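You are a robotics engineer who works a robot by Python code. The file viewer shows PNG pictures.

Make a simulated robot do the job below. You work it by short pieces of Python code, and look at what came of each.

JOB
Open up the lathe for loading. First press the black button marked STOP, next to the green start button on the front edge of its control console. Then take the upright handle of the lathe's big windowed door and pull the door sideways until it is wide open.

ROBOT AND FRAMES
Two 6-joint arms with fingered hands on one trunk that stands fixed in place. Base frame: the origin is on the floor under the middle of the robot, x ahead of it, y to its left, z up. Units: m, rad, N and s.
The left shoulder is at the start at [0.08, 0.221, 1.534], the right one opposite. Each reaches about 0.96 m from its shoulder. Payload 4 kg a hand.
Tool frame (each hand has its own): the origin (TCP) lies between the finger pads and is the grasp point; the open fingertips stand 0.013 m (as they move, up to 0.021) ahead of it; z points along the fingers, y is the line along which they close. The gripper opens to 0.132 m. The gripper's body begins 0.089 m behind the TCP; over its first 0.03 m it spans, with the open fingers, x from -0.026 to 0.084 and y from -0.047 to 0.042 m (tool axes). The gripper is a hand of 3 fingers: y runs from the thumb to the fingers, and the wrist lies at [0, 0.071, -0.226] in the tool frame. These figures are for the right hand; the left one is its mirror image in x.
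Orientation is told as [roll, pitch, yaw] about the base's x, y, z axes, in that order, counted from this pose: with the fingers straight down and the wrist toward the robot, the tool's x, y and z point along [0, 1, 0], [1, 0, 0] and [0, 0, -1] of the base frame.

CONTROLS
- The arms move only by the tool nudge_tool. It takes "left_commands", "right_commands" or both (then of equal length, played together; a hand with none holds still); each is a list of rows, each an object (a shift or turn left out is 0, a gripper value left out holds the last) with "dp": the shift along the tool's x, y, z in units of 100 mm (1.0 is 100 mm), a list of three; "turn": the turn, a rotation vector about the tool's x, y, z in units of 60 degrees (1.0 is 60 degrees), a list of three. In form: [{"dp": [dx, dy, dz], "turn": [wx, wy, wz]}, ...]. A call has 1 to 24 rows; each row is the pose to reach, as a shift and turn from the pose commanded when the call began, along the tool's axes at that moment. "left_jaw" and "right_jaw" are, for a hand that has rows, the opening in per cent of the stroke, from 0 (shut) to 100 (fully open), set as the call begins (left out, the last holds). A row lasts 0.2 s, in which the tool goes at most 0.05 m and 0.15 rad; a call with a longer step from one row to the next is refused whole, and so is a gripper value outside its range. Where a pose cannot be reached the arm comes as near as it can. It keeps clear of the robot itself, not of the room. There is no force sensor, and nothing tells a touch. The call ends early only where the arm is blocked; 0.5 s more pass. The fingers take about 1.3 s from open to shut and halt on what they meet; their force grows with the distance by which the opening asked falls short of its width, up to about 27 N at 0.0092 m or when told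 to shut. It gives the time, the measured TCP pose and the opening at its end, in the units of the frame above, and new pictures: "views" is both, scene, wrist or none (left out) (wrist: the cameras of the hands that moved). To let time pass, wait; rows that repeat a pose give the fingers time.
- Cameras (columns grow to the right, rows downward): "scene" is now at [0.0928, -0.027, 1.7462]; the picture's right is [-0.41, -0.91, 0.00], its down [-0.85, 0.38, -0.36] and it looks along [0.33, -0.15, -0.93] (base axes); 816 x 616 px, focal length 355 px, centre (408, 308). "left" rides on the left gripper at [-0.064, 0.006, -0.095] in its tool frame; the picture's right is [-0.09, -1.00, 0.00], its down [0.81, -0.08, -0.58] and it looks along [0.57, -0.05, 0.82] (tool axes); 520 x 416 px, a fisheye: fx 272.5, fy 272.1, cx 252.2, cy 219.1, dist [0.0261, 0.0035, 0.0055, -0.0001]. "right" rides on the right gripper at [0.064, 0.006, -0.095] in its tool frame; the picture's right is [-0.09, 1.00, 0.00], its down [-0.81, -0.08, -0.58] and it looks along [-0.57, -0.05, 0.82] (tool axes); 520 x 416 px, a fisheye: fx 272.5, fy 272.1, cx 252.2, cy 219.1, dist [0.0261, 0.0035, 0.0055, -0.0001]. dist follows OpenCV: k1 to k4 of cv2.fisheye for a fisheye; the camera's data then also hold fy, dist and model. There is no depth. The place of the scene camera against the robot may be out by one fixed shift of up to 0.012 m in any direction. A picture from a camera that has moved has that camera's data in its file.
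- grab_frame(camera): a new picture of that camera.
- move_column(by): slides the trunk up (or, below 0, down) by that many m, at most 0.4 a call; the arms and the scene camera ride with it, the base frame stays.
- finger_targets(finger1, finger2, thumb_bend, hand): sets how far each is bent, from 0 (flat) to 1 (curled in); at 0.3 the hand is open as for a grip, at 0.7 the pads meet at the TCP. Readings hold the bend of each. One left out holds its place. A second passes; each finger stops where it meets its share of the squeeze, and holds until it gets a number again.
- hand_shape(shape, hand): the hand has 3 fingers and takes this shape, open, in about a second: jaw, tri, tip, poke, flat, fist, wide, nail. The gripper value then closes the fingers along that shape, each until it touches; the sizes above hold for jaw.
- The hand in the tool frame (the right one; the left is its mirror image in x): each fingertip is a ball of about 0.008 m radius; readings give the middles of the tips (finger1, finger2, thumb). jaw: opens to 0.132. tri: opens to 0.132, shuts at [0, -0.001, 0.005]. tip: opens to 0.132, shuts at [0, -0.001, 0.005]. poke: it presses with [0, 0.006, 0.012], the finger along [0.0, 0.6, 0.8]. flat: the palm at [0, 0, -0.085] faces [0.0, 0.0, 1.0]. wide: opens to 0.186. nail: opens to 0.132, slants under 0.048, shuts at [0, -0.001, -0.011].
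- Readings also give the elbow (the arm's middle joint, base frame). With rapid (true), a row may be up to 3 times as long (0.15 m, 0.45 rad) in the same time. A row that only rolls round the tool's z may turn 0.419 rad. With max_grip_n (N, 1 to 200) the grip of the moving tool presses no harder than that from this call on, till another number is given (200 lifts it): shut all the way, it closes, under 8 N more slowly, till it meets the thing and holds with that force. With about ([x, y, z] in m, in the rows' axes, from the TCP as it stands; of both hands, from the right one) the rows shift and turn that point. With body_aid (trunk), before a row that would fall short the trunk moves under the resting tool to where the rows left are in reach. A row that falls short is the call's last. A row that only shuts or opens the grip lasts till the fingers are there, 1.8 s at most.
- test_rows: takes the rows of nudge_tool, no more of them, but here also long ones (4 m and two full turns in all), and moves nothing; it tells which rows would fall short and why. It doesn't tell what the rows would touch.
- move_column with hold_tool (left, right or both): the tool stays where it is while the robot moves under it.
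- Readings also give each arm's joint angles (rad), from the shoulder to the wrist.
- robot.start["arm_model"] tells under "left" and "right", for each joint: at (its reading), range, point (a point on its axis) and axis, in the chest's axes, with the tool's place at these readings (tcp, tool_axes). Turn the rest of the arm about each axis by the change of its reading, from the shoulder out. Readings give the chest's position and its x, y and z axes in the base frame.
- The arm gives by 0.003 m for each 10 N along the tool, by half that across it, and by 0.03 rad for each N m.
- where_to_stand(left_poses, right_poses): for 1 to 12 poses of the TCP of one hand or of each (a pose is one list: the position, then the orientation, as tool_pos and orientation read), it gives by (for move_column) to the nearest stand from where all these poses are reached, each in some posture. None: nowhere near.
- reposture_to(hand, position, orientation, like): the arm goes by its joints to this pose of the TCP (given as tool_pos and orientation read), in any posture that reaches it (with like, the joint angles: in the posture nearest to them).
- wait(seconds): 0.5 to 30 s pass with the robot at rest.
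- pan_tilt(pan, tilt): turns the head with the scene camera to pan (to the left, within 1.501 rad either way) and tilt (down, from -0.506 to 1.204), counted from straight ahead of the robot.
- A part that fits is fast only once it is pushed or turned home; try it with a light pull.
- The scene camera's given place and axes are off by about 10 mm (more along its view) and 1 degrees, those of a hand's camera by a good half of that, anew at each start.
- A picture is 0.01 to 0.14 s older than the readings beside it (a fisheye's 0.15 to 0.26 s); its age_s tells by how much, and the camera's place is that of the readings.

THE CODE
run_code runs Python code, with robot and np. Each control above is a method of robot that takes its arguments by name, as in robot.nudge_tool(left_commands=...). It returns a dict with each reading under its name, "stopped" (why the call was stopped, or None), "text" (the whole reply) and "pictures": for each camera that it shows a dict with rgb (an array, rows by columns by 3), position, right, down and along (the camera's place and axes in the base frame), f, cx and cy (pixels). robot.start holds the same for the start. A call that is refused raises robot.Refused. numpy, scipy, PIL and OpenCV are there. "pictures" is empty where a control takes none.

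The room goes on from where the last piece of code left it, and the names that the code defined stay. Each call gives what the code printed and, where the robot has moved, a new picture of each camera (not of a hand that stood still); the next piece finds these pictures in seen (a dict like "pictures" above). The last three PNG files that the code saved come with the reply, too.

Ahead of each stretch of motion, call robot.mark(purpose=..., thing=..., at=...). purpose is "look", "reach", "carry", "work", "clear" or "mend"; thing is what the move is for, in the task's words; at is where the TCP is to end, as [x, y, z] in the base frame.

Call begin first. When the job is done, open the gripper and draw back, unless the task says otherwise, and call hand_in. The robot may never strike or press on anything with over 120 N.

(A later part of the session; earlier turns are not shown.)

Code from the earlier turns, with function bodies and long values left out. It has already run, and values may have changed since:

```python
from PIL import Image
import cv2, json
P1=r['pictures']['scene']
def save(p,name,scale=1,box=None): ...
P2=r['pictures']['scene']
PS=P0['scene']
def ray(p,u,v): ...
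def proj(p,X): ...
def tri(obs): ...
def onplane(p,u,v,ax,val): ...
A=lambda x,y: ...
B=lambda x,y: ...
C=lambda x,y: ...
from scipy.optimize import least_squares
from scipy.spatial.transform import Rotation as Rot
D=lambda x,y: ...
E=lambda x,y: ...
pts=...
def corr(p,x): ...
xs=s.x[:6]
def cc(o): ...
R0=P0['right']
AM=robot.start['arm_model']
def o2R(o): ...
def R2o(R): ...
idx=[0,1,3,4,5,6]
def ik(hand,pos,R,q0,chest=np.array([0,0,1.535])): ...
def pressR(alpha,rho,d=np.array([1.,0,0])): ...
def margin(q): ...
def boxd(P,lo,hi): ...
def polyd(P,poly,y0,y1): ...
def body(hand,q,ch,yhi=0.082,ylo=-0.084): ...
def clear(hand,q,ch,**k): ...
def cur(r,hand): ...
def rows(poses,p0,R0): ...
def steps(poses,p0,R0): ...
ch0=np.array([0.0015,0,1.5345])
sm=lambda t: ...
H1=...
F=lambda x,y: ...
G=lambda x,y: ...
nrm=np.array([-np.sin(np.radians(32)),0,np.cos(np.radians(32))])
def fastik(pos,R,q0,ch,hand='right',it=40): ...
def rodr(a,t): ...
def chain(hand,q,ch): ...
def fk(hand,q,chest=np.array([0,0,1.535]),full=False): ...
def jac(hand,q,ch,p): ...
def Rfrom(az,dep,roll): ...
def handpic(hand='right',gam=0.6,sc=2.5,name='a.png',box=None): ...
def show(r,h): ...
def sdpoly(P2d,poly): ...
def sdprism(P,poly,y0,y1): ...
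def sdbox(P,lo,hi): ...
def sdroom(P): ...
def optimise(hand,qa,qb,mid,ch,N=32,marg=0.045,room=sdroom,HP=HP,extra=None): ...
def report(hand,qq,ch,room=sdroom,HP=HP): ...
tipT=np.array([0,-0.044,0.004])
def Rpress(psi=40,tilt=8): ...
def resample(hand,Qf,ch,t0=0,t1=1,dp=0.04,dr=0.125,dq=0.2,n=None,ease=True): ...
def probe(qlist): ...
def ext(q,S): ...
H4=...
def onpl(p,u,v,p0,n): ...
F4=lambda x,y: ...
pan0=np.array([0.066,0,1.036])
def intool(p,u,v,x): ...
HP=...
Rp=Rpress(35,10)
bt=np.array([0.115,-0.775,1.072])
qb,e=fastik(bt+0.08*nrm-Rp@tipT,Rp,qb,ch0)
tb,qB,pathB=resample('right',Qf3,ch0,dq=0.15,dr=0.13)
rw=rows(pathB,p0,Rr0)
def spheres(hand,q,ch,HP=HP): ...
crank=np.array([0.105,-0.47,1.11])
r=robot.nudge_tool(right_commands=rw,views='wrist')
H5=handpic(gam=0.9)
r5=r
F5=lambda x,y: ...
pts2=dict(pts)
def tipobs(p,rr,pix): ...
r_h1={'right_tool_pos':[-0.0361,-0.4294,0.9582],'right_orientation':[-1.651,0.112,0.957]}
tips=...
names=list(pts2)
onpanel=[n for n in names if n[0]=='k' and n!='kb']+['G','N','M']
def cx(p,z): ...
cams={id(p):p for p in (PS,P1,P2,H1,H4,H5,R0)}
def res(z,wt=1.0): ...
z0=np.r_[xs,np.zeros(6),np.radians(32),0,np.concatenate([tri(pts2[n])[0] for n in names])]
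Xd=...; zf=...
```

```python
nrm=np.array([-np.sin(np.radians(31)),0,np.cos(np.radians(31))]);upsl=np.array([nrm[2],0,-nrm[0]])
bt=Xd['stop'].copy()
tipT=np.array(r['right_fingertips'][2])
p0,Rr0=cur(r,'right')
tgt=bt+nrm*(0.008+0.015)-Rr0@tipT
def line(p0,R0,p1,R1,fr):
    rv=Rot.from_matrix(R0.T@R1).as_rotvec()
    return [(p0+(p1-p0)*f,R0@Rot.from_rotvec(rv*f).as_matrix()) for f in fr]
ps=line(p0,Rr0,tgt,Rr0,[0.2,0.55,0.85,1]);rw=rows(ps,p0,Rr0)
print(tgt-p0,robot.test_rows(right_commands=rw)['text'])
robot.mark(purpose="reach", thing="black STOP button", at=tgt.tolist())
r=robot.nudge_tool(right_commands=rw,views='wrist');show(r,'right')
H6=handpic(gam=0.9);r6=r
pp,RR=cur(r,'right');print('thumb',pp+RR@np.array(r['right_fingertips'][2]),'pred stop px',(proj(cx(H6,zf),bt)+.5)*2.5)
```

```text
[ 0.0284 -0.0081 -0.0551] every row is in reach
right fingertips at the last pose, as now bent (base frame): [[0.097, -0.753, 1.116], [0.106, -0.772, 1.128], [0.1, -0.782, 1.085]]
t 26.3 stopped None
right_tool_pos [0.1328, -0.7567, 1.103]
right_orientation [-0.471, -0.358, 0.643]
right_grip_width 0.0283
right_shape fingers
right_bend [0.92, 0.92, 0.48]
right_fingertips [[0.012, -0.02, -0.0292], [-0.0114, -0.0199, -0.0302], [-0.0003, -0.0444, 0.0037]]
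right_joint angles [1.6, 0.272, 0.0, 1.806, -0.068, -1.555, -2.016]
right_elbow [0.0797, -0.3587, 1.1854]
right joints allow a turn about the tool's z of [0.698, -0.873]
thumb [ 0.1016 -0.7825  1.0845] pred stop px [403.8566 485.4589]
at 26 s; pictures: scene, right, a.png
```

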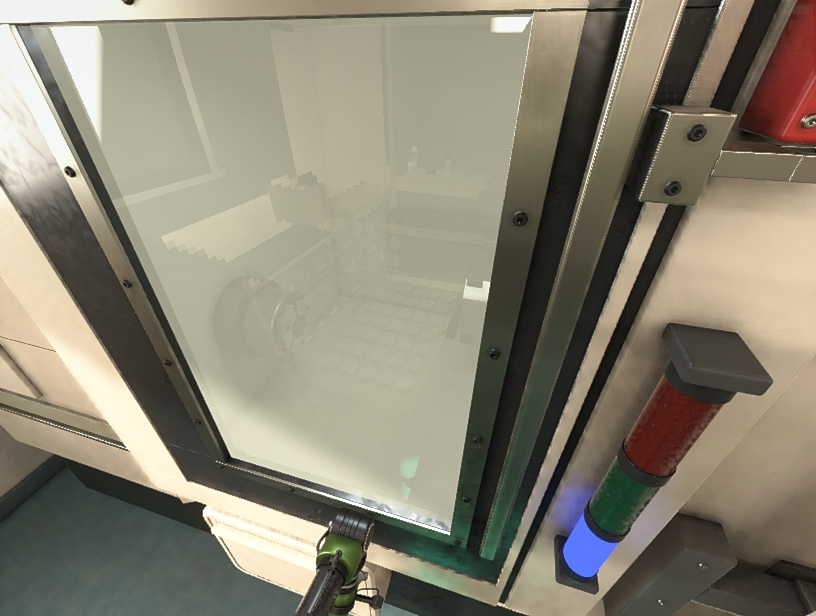

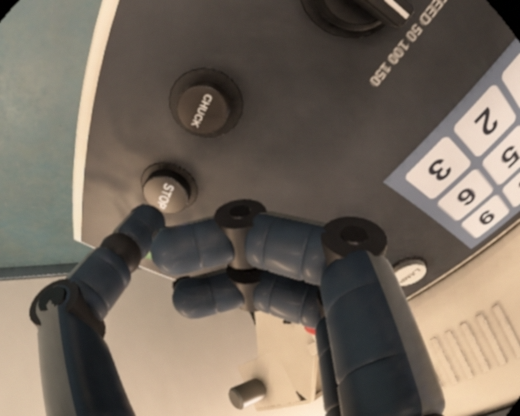

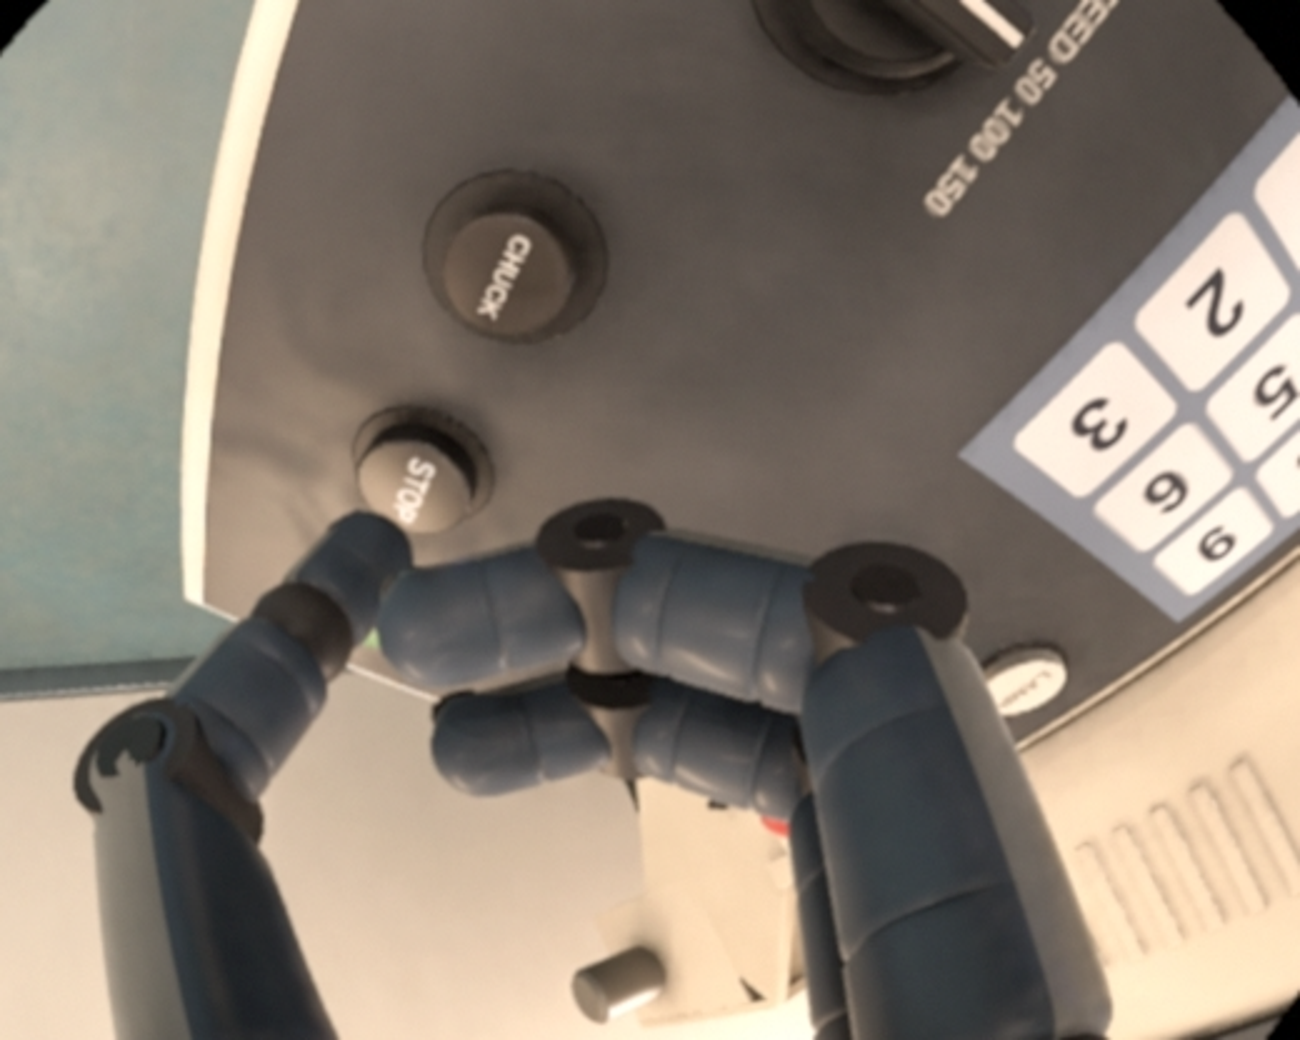

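```python
F6=lambda x,y:(H6,x/2.5-.5,y/2.5-.5)
pts2['stop']=[F5(460,362),F4(764,10),F6(415,487)]
pts2['chuck']=[F5(535,198),F6(506,274)]
for n,o in dict(k3=F6(1098,424),k6=F6(1165,492),k9=F6(1216,544),k2=F6(1214,304),kc1=F6(958,455),kc2=F6(1180,623),plateR=F6(203,600),white=F6(1022,684)).items(): pts2[n]=pts2[n]+[o]
pts2['k0']=[F5(826,150),F6(936,203)]
names=list(pts2);onpanel=[n for n in names if n[0]=='k' and n!='kb']+['G','N','M'];cams[id(H6)]=H6
z0=np.r_[zf[:14],np.concatenate([tri([(cx(p,zf),u,v) for p,u,v in pts2[n]])[0] for n in names])]
s=least_squares(res,z0,loss='soft_l1',args=(1.0,));zf=s.x
print(zf[:6],zf[6:12],np.degrees(zf[12]),zf[13],np.sqrt(np.mean(s.fun**2)))
Xd=dict(zip(names,zf[14:].reshape(-1,3)));n_=np.array([-np.sin(zf[12]),0,np.cos(zf[12])])
for n in('stop','chuck','green','blue','white','plateR','k9','k0','conscrew','s3','hbL','hbR'):print('  ',n,Xd[n],(Xd[n]-pan0)@n_-zf[13])
print([np.round(proj(cx(p,zf),X)-uv,1).tolist() for p,X,uv in tips])
print(tri([(cx(p,zf),u,v) for p,u,v in pts2['stop']]),tri([(cx(p,zf),u,v) for p,u,v in pts2['stop'][::2]]))
th=pp+RR@np.array(r['right_fingertips'][2]);d=th-Xd['stop'];print('thumb rel: up',d@nrm,'slope',d@upsl,'y',d[1])
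o,dd=ray(cx(H6,zf),*F6(364,558)[1:]);t2=o+dd*((th-o)@dd);d=t2-Xd['stop'];print('seen thumb rel: up',d@nrm,'slope',d@upsl,'y',d[1])
print('dia',np.linalg.norm(onpl(cx(H6,zf),*F6(358,480)[1:],Xd['stop'],nrm)-onpl(cx(H6,zf),*F6(472,494)[1:],Xd['stop'],nrm)))
save(H1,'a.png',8,(190,195,300,285));Image.open('a.png').rotate(180).save('a.png')
```

```text
[-0.0018  0.0092 -0.0017  0.0093 -0.0018  0.0006] [-0.0009 -0.0106  0.0087  0.0056 -0.0042  0.0019] 30.380317984056088 -0.00493311870450426 0.7366607040178016
   stop [ 0.1145 -0.7816  1.0665] 0.006673157191340461
   chuck [ 0.1116 -0.7263  1.0721] 0.013005669441559006
   green [ 0.1128 -0.8337  1.0652] 0.006493359949377558
   blue [ 0.2113 -0.7638  1.1233] 0.0067615427048198715
   white [ 0.2626 -0.7632  1.1518] 0.0054280795916255165
   plateR [ 0.0733 -0.871   1.0336] -0.000877372310550047
   k9 [ 0.274  -0.6959  1.1523] 5.447324718943925e-05
   k0 [ 0.1637 -0.6842  1.0887] 0.001043336492214005
   conscrew [ 0.3028 -0.4156  1.3238] 0.13344497165053995
   s3 [0.4705 0.015  1.3595] 0.07945313068601068
   hbL [ 0.4321 -0.0264  1.0983] -0.12650598005312047
   hbR [ 0.4405 -0.049   1.0821] -0.14468058121866803
[[1.4, -0.4], [-0.3, -3.0], [0.3, 1.9], [4.1, 3.0], [-0.3, -1.3], [0.6, 0.8]]
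(array([ 0.1143, -0.7824,  1.0666]), [[2.3, 1.1], [-0.0, -1.1], [-1.2, 1.3]]) (array([ 0.1152, -0.7844,  1.0634]), [[1.4, 0.5], [-1.9, -0.7]])
thumb rel: up 0.022114941756697107 slope -0.0018302391989079927 y -0.0009680338321099713
seen thumb rel: up 0.021753987727071232 slope -0.0029761411488898335 y -0.0005852099629507501
dia 0.02520578835118201
at 26 s; pictures: a.png
```

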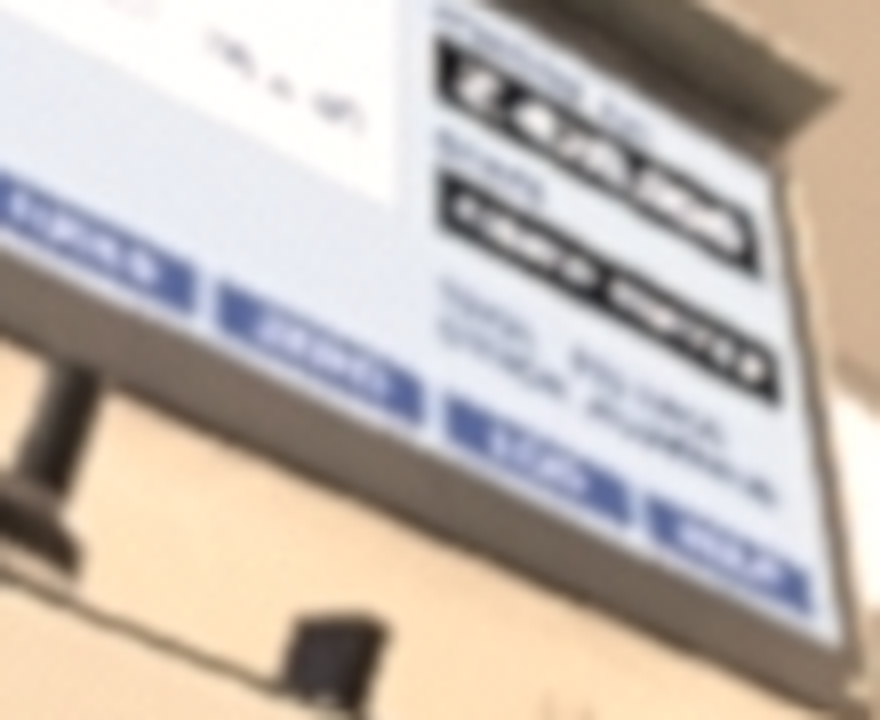

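```python
p0,Rr0=cur(r,'right');p_hover=p0.copy();R_hover=Rr0.copy()
tgt=p0-nrm*0.0205+upsl*0.001+np.array([0,0.0003,0])
rw=rows(line(p0,Rr0,tgt,Rr0,[0.35,0.65,0.85,1]),p0,Rr0)
robot.mark(purpose="work", thing="black STOP button", at=tgt.tolist())
r=robot.nudge_tool(right_commands=rw,views='both');show(r,'right')
H7=handpic(gam=0.9,sc=5,box=(60,120,280,300))
pp,RR=cur(r,'right');th=pp+RR@np.array(r['right_fingertips'][2]);d=th-Xd['stop'];print('thumb rel: up',d@nrm,'slope',d@upsl,'y',d[1],'tcp err',pp-tgt)
```

```text
t 27.6 stopped None
right_tool_pos [0.1403, -0.756, 1.0908]
right_orientation [-0.474, -0.346, 0.641]
right_grip_width 0.0288
right_shape fingers
right_bend [0.92, 0.92, 0.48]
right_fingertips [[0.012, -0.02, -0.0292], [-0.0114, -0.0199, -0.0302], [-0.0003, -0.0444, 0.0037]]
right_joint angles [1.576, 0.257, 0.0, 1.785, -0.086, -1.511, -1.991]
right_elbow [0.0809, -0.3521, 1.1843]
right joints allow a turn about the tool's z of [0.698, -0.873]
thumb rel: up 0.008331920628109064 slope -0.0016226589111811398 y -0.0003454502710188434 tcp err [-0.0039  0.0004  0.0049]
at 28 s; pictures: scene, right, a.png
```

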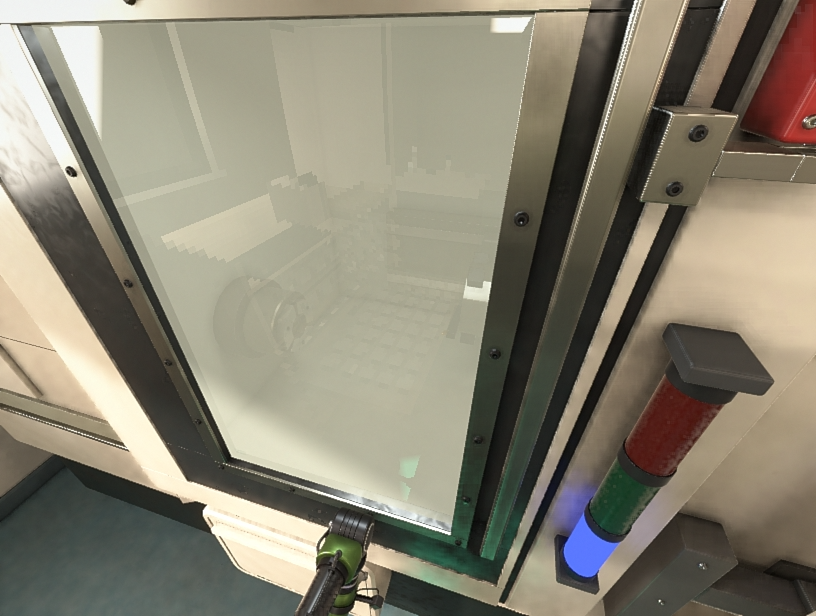

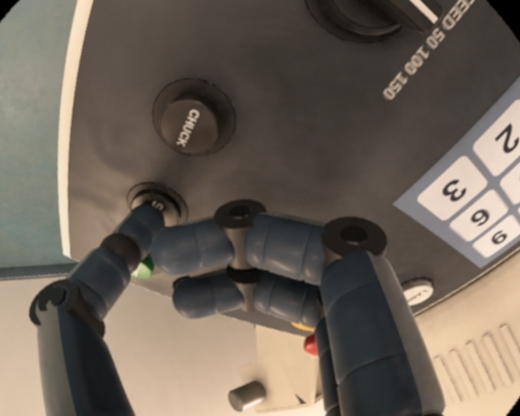

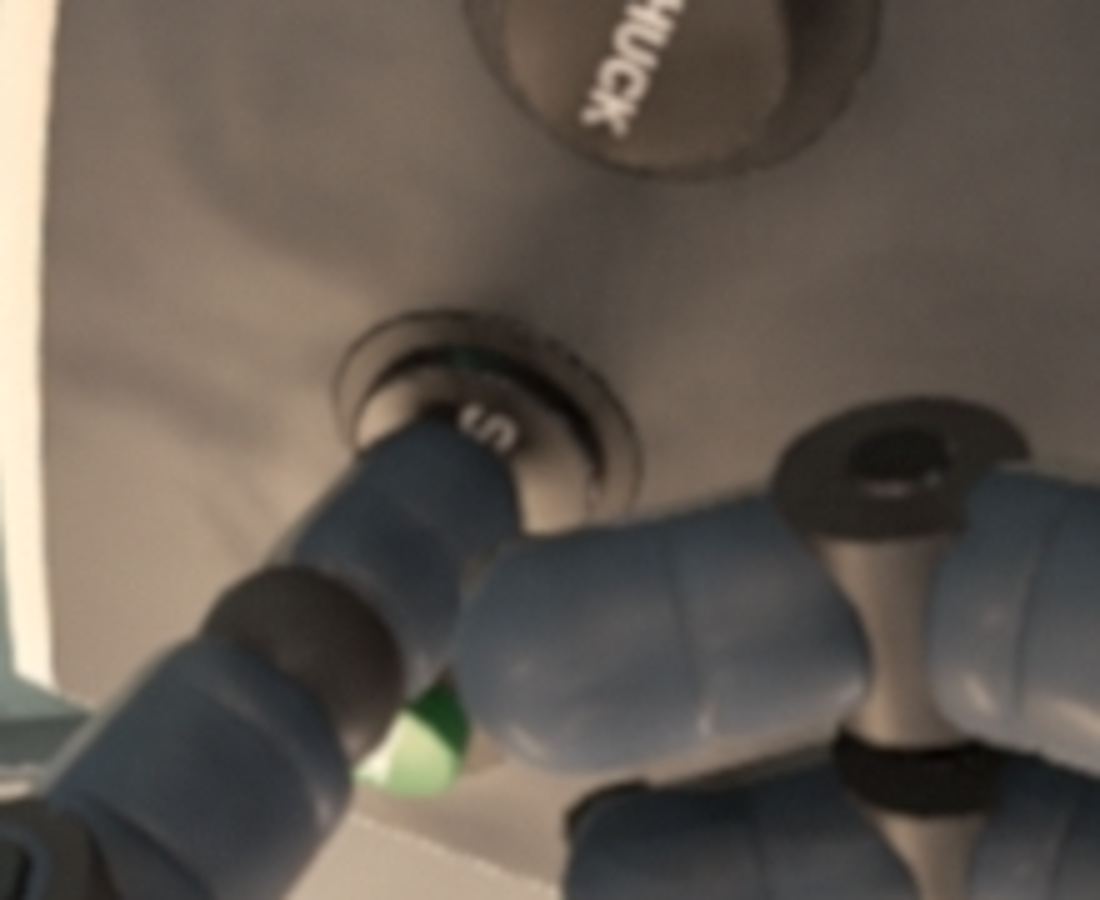

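```python
pc=tgt.copy();Rc=R_hover.copy()   # pose last commanded
Rend=Rpress(35,22)
pend=pc+nrm*0.115+np.array([0.005,0.03,-0.005])
qe,e=fastik(pend,Rend,r['right_joint angles'],ch0);print(qe,e,margin(qe))
ps=[]
for f in [0.08,0.22,0.42,0.64,0.86,1.0]:
    g=np.clip((f-0.2)/0.8,0,1)
    ps.append((pc+nrm*0.115*f+np.array([0.005,0.03,-0.005])*g,line(pc,Rc,pend,Rend,[g])[0][1]))
rw=rows(ps,pc,Rc);tx=robot.test_rows(right_commands=rw)['text'];print(tx,steps(ps,pc,Rc))
report('right',[qe],ch0,HP=HP)
if tx.startswith('every'):
    robot.mark(purpose="clear", thing="black STOP button", at=pend.tolist())
    r=robot.nudge_tool(right_commands=rw,views='both');show(r,'right')
    H8=handpic(gam=0.9)
```

```text
[ 1.6836  0.1854  0.      2.1207 -0.0699 -1.6041 -1.9996] 2.113049900914938e-07 0.18388546377863557
every row is in reach
right fingertips at the last pose, as now bent (base frame): [[0.054, -0.717, 1.192], [0.062, -0.735, 1.206], [0.055, -0.752, 1.167]] (np.float64(0.024828664100023323), 0.057014486776346775)
0 [ 1.68  0.19  2.12 -0.07 -1.6  -2.  ] tcp [ 0.09  -0.726  1.18 ] wr [ 0.04 -0.6   1.37] el [ 0.07 -0.33  1.17] clr 0.023(5) col 0.116 m 0.18
t 29.4 stopped None
right_tool_pos [0.0895, -0.7257, 1.1816]
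right_orientation [-0.625, -0.256, 0.592]
right_grip_width 0.0287
right_shape fingers
right_bend [0.92, 0.92, 0.48]
right_fingertips [[0.012, -0.02, -0.0292], [-0.0114, -0.0199, -0.0302], [0.0003, -0.0455, 0.0043]]
right_joint angles [1.695, 0.188, 0.0, 2.122, -0.056, -1.607, -2.007]
right_elbow [0.0692, -0.3303, 1.1709]
right joints allow a turn about the tool's z of [0.524, -0.873]
at 29 s; pictures: scene, right, a.png
```

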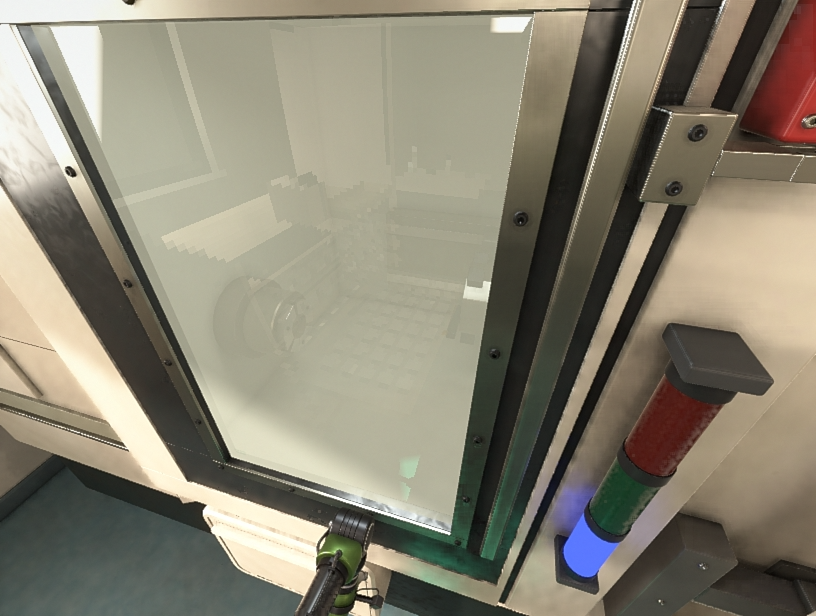

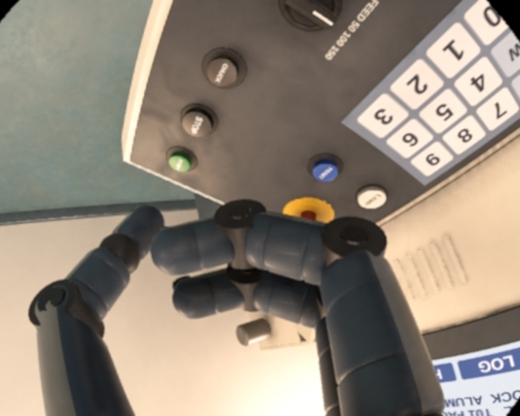

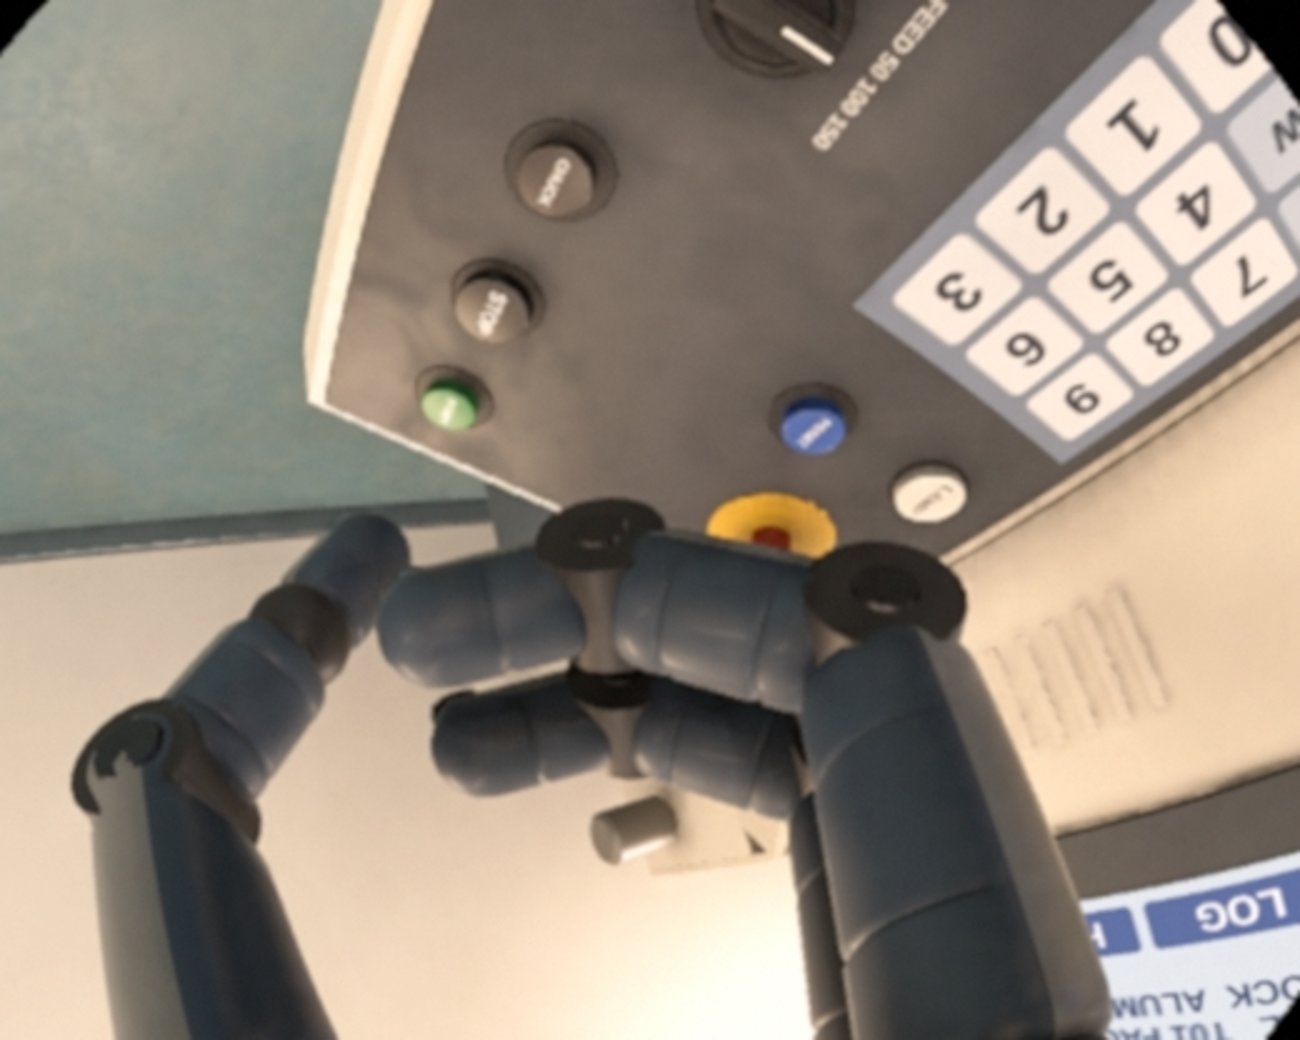

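```python
def rectify(p,h,c=np.array([0.1145,-0.7816,1.0665]),w=0.03,n=500):
    c=c+nrm*(h-0.0067);q=cx(p,zf)
    g=np.linspace(-w,w,n);Y,S=np.meshgrid(-g,-g)
    X=c+Y[...,None]*np.array([0,1,0])+S[...,None]*upsl
    d=X-q['position'];x,y,z=d@q['right'],d@q['down'],d@q['along'];rr=np.hypot(x,y);t=np.arctan2(rr,z);k=q['dist'];td=t*(1+k[0]*t**2+k[1]*t**4+k[2]*t**6+k[3]*t**8)
    im=cv2.remap(np.asarray(p['rgb']),(q['cx']+q['f']*td*x/rr).astype(np.float32),(q['cy']+q['fy']*td*y/rr).astype(np.float32),cv2.INTER_CUBIC)
    im=(np.clip(im/255.*1.5,0,1)*255).astype(np.uint8)
    for i in range(0,n,50): im[i,::4]=(255,0,0);im[::4,i]=(255,0,0)
    return im
Image.fromarray(np.hstack([rectify(p,0.003) for p in (H6,H7,H8)])).save('a.png')
for p in (H6,H7,H8):
    d=np.array([0.1145,-0.7816,1.0665])-cx(p,zf)['position'];print(d@upsl/-(d@nrm),d[1]/-(d@nrm))
```

```text
-0.055318216187566875 -0.9896959358176982
-0.07738548414507156 -1.201654901319995
-0.03982900141236254 -0.8373199328781115
at 29 s; pictures: a.png
```

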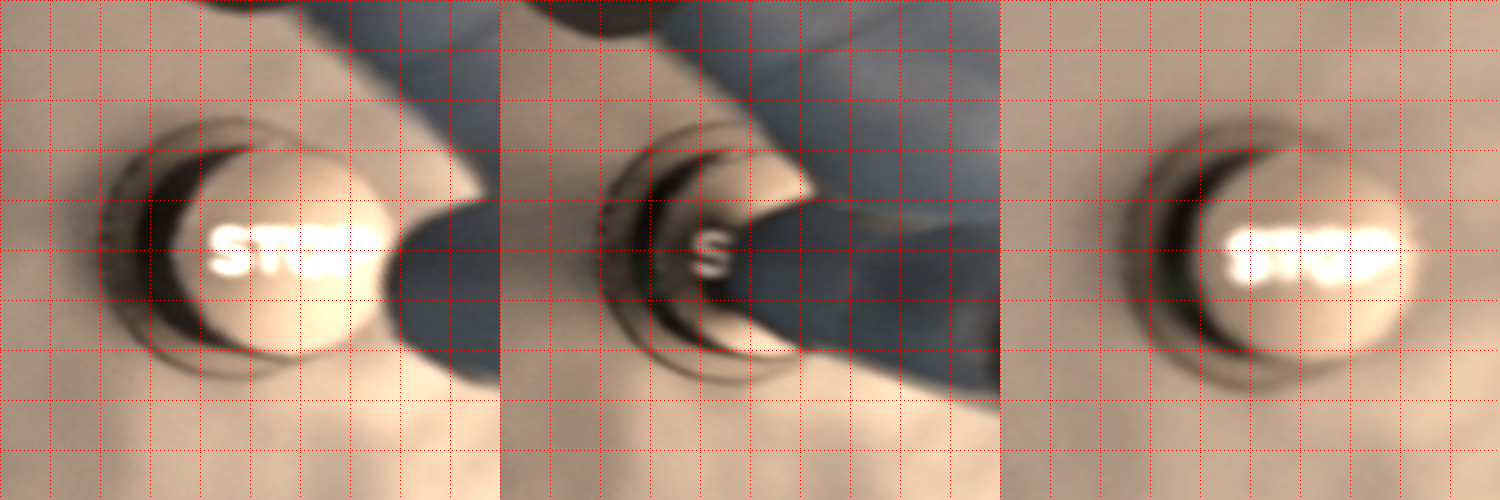

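```python
def rect_plane(q,o,ex,ey,w,h,res_=0.0003):
    U,V=np.meshgrid(np.arange(0,w,res_),np.arange(0,h,res_));X=np.array(o)+U[...,None]*np.array(ex)+V[...,None]*np.array(ey)
    d=X-q['position'];x,y,z=d@q['right'],d@q['down'],d@q['along']
    if q.get('model')=='fisheye':
        rr=np.hypot(x,y);t=np.arctan2(rr,z);k=q['dist'];td=t*(1+k[0]*t**2+k[1]*t**4+k[2]*t**6+k[3]*t**8);u,v=q['cx']+q['f']*td*x/rr,q['cy']+q['fy']*td*y/rr
    else:u,v=q['cx']+q['f']*x/z,q['cy']+q['f']*y/z
    return cv2.remap(np.asarray(q['rgb']),u.astype(np.float32),v.astype(np.float32),cv2.INTER_LANCZOS4)
Image.fromarray(rect_plane(cx(P1,zf),(0.303,-0.40,1.64),(0,-1,0),(0,0,-1),0.48,0.33,0.0005)).save('a.png')
P9=robot.grab_frame(camera='scene')['pictures']['scene']
def cr(p):
    a=np.asarray(p['rgb'])[265:365,230:330].astype(float);a=(a-a.min())/(a.max()-a.min());return cv2.resize((a*255).astype(np.uint8),None,fx=5,fy=5,interpolation=cv2.INTER_CUBIC)
Image.fromarray(np.hstack([cr(P2),cr(r['pictures']['scene']),cr(P9)])).save('b.png')
save(P9,'c.png',5,(560,0,816,230))
```

```text
at 29 s; pictures: a.png, b.png, c.png
```

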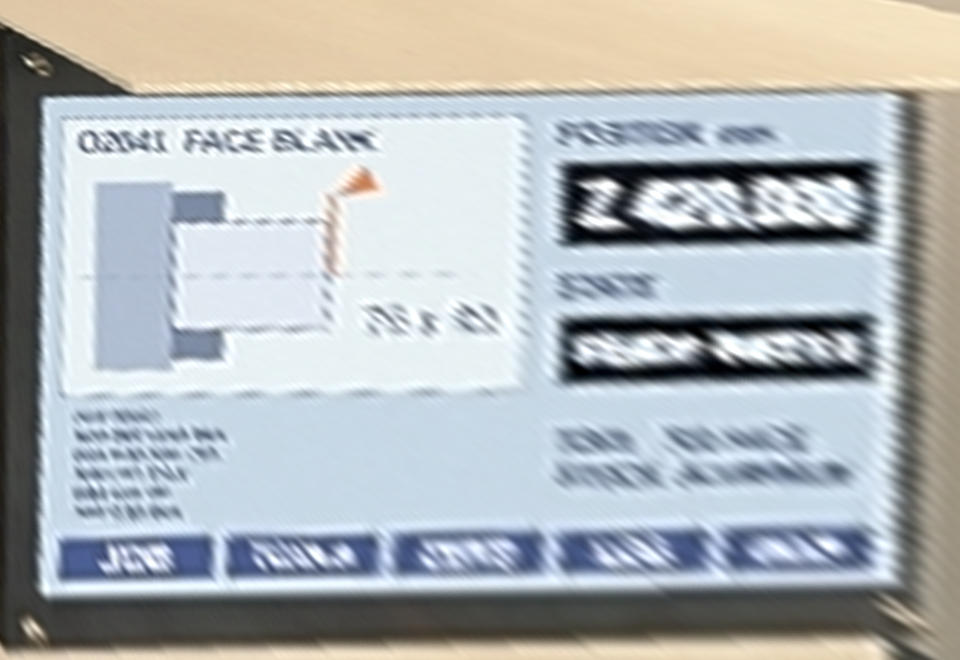

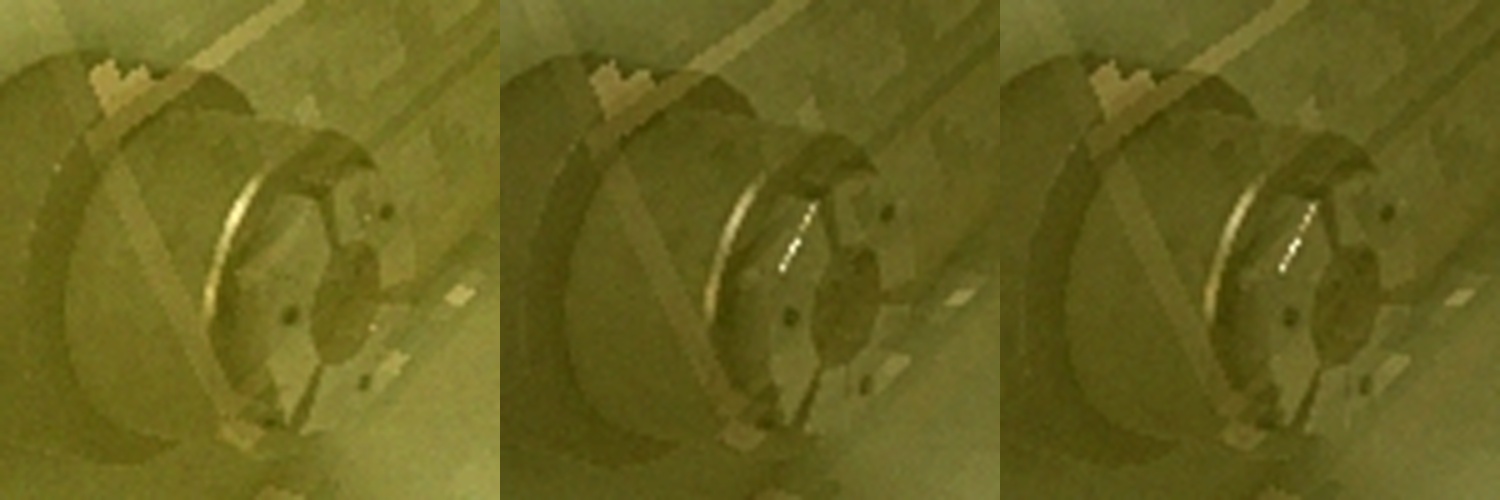

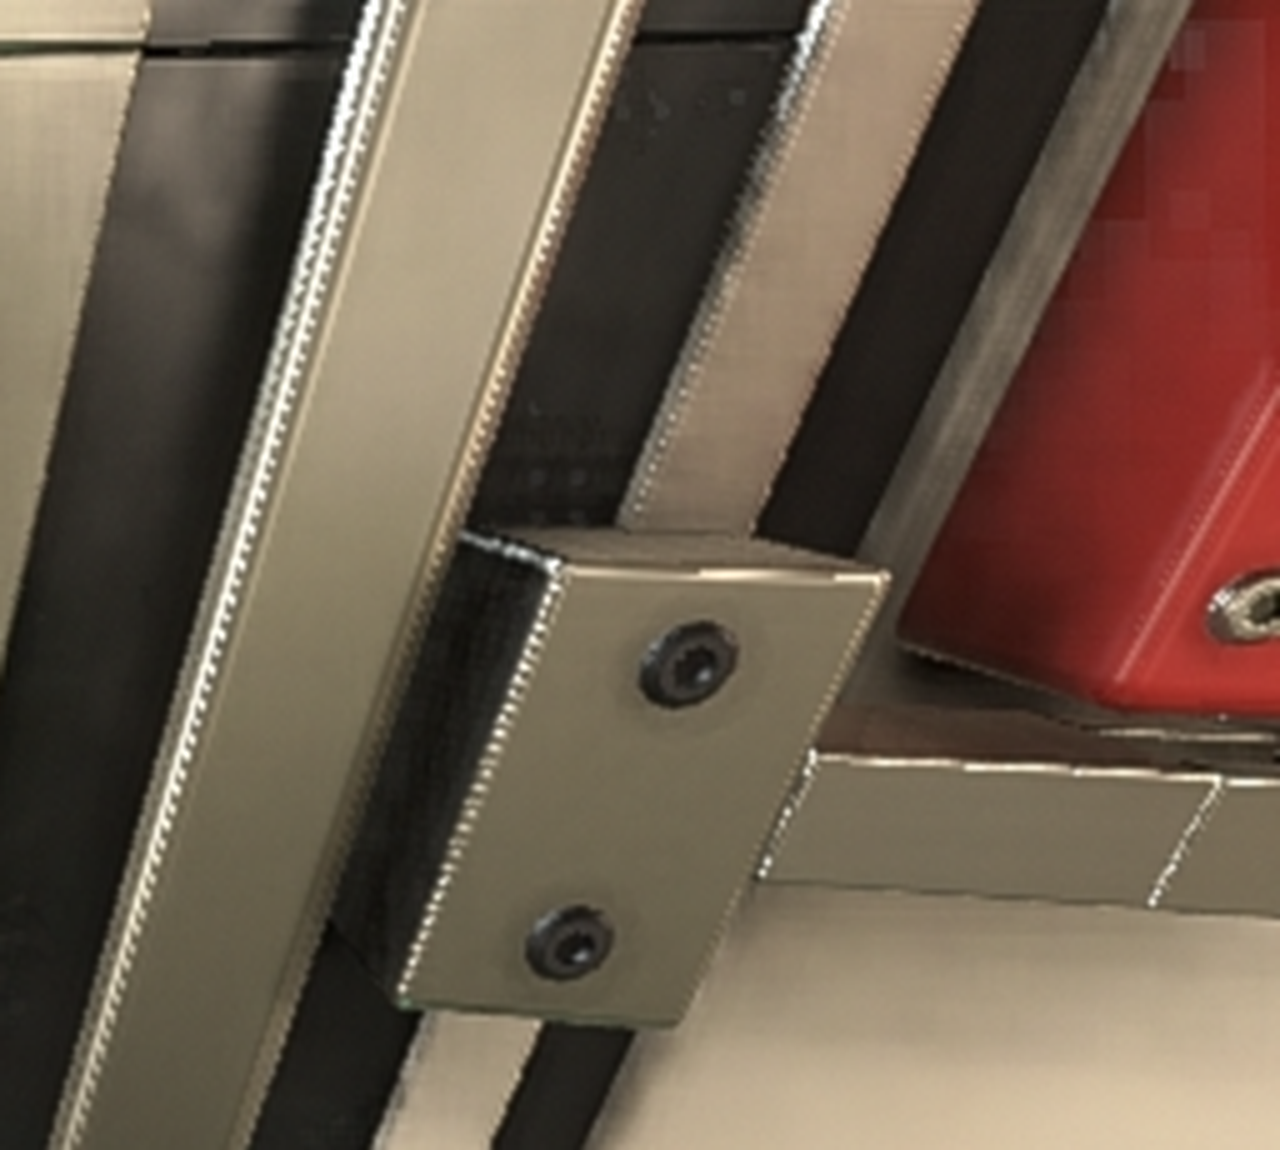

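```python
ims=[]
for p in (P2,PS,P1):
    q=cx(p,zf);print(q['position'])
    im=rect_plane(q,(0.43,0.03,1.56),(0,-1,0),(0,0,-1),0.14,0.52,0.0004)
    im=(np.clip((im/255.)**0.55,0,1)*255).astype(np.uint8)
    for i in range(0,im.shape[1],25): im[::12,i]=(255,0,0)
    ims.append(im)
Image.fromarray(np.hstack(ims)).save('a.png')
import matplotlib;matplotlib.use('Agg');import matplotlib.pyplot as plt
fig,ax=plt.subplots(3,1,figsize=(12,9))
for a,im in zip(ax,ims):
    for z in (150,350,550,750): a.plot(0.03-0.0004*np.arange(im.shape[1]),np.median(im[z:z+60].astype(float).mean(2),0),label=str(1.56-z*0.0004))
    a.set_xticks(np.arange(-0.11,0.031,0.01));a.grid();a.invert_xaxis()
ax[0].legend();plt.savefig('b.png')
```

```text
[0.143  0.0242 1.8018]
[ 0.0907 -0.0363  1.7463]
[ 0.0986 -0.0886  1.7963]
Traceback (most recent call last):
  File "code41", line 10, in <module>
    import matplotlib;matplotlib.use('Agg');import matplotlib.pyplot as plt
    ^^^^^^^^^^^^^^^^^
ModuleNotFoundError: No module named 'matplotlib'
at 29 s; pictures: a.png
```

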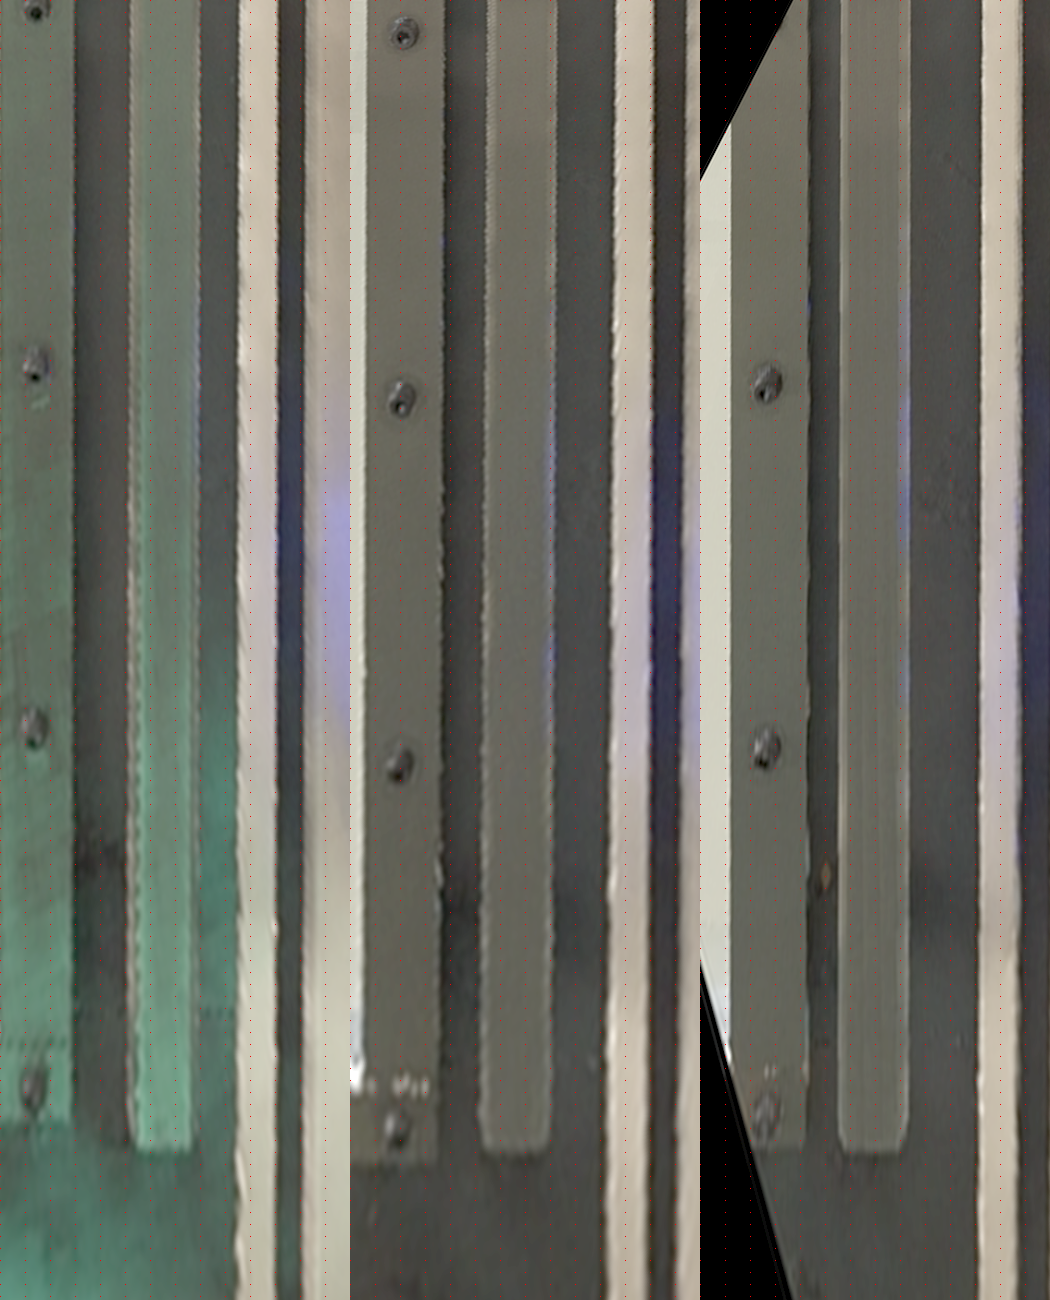

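```python
rgL=np.array(AM['left']['range'])
def marginL(q): return min(min(q[i]-rgL[i,0],rgL[i,1]-q[i]) for i in idx)
def Rgrip(tilt,yaw=0,sy=-1):
    t=np.radians(tilt);z=np.array([np.cos(t),0,-np.sin(t)]);y=np.array([0,sy*1.,0])
    return Rot.from_euler('z',yaw,degrees=True).as_matrix()@np.array([np.cross(y,z),y,z]).T
chL=np.array([0.002,-0.002,1.536])
HPL=np.array([[-0.064,0.006,-0.105,0.03]]+[[0,-y,z,0.01] for y,z in((0.04,0.004),(0.06,-0.04),(0.045,-0.08))]+[[x,y,z,0.01] for x in(-0.012,0.012) for y,z in((0.04,0.005),(0.06,-0.04),(0.04,-0.08))])
out=[]
for sy in(-1,1):
 for tilt in (35,45,55,65):
  for yaw in(-15,0,15):
   for z in (1.15,1.2,1.26,1.32):
    R=Rgrip(tilt,yaw,sy);q=np.array([-0.8,0,0,2.2,0.9,-1.6,0.5]) if sy<0 else np.array([-0.6,0,0,2.2,-0.5,-1.2,-0.5])
    ms=[];cs=[];ok=True
    for y in np.arange(-0.04,0.85,0.055):
        q,e=fastik(np.array([0.448,y,z]),R,q,chL,'left',it=25)
        if e>1e-3: ok=False;break
        P,rad,p,Rr,J=spheres('left',q,chL,HPL);ms.append(marginL(q));cs.append((sdbox(np.vstack([P,J[3]]),(-0.5,-0.13,0),(-0.06,0.13,1.6))-np.r_[rad,0.05]).min())
        if len(ms)==1:q1=q.copy()
    if ok: out.append((round(min(ms),2),round(min(cs),3),sy,tilt,yaw,z,np.round(q1[idx],2).tolist(),np.round(q[idx],2).tolist()))
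for o in sorted(out,key=lambda o:-min(o[0],o[1]*4))[:25]:print(*o)
```

```text
0.06 0.018 -1 45 -15 1.15 [-0.97, -0.01, 2.13, -1.07, -1.87, -1.05] [1.25, 0.75, 1.0, 0.66, -0.97, -2.94]
0.04 0.018 1 45 15 1.15 [-0.87, -0.12, 2.25, -0.24, -1.16, 2.38] [1.28, 1.01, 0.49, 0.96, -1.8, 0.34]
0.02 0.053 -1 55 -15 1.15 [-0.92, 0.09, 2.11, -1.01, -1.98, -1.23] [1.2, 0.76, 1.04, 0.45, -1.03, -2.89]
-0.0 -0.001 -1 35 0 1.15 [-1.06, 0.04, 1.98, -1.25, -2.01, -0.74] [1.25, 0.58, 1.2, 0.58, -0.8, -2.63]
-0.03 0.002 -1 35 -15 1.2 [-1.02, -0.03, 2.22, -1.18, -1.82, -1.0] [1.29, 0.75, 1.05, 0.82, -1.01, -2.91]
-0.03 0.003 1 35 15 1.2 [-0.95, -0.12, 2.31, -0.4, -1.15, 2.36] [1.31, 0.91, 0.75, 1.12, -1.86, 0.38]
-0.04 0.011 -1 35 0 1.2 [-1.06, 0.1, 2.08, -1.32, -2.05, -0.9] [1.25, 0.61, 1.31, 0.52, -0.91, -2.54]
-0.04 0.039 -1 45 -15 1.2 [-0.97, 0.07, 2.22, -1.12, -1.94, -1.2] [1.25, 0.77, 1.11, 0.61, -1.07, -2.85]
-0.04 0.04 1 45 15 1.2 [-0.87, -0.04, 2.34, -0.22, -1.32, 2.34] [1.28, 0.98, 0.7, 1.0, -1.9, 0.49]
-0.05 0.086 -1 55 -15 1.2 [-0.92, 0.16, 2.18, -1.08, -2.06, -1.37] [1.2, 0.79, 1.13, 0.42, -1.13, -2.83]
-0.03 -0.013 -1 35 -15 1.15 [-1.02, -0.09, 2.12, -1.15, -1.76, -0.85] [1.29, 0.74, 0.93, 0.89, -0.92, -3.03]
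0.1 -0.019 1 35 15 1.15 [-0.95, -0.18, 2.21, -0.44, -1.0, 2.43] [1.31, 0.95, 0.53, 1.08, -1.77, 0.22]
-0.08 0.027 -1 45 0 1.15 [-1.01, 0.1, 2.0, -1.17, -2.09, -0.91] [1.21, 0.62, 1.22, 0.36, -0.91, -2.56]
-0.09 0.094 -1 65 -15 1.15 [-0.86, 0.18, 2.05, -0.97, -2.1, -1.38] [1.15, 0.79, 1.05, 0.25, -1.08, -2.85]
-0.11 0.087 1 55 15 1.2 [-0.78, 0.04, 2.34, -0.06, -1.49, 2.37] [1.24, 1.09, 0.56, 0.87, -1.92, 0.56]
-0.13 0.05 -1 35 0 1.26 [-1.06, 0.19, 2.16, -1.42, -2.09, -1.1] [1.25, 0.66, 1.4, 0.47, -1.04, -2.46]
-0.13 0.053 -1 45 0 1.2 [-1.01, 0.17, 2.08, -1.26, -2.14, -1.07] [1.21, 0.65, 1.31, 0.33, -1.02, -2.51]
-0.13 0.115 -1 55 -15 1.26 [-0.92, 0.28, 2.24, -1.17, -2.14, -1.56] [1.2, 0.85, 1.2, 0.4, -1.25, -2.77]
-0.15 0.092 -1 45 -15 1.26 [-0.97, 0.18, 2.29, -1.2, -2.02, -1.39] [1.25, 0.82, 1.19, 0.58, -1.18, -2.77]
-0.15 0.037 1 35 15 1.26 [-0.95, -0.0, 2.41, -0.38, -1.34, 2.27] [1.31, 0.93, 0.89, 1.17, -1.92, 0.53]
-0.15 0.092 1 45 15 1.26 [-0.87, 0.09, 2.42, -0.22, -1.53, 2.3] [1.28, 1.01, 0.83, 1.05, -1.97, 0.63]
-0.16 0.036 -1 35 -15 1.26 [-1.02, 0.08, 2.31, -1.24, -1.89, -1.19] [1.29, 0.79, 1.16, 0.76, -1.11, -2.79]
-0.17 0.067 -1 55 0 1.15 [-0.94, 0.18, 1.99, -1.1, -2.18, -1.07] [1.16, 0.67, 1.21, 0.17, -1.01, -2.53]
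-0.17 0.115 -1 65 -15 1.2 [-0.86, 0.26, 2.12, -1.05, -2.18, -1.53] [1.15, 0.83, 1.13, 0.24, -1.19, -2.82]
-0.17 0.115 1 55 15 1.26 [-0.78, 0.18, 2.4, -0.06, -1.7, 2.35] [1.24, 1.1, 0.7, 0.93, -2.01, 0.69]
at 29 s; pictures: none, as the robot has not moved
```

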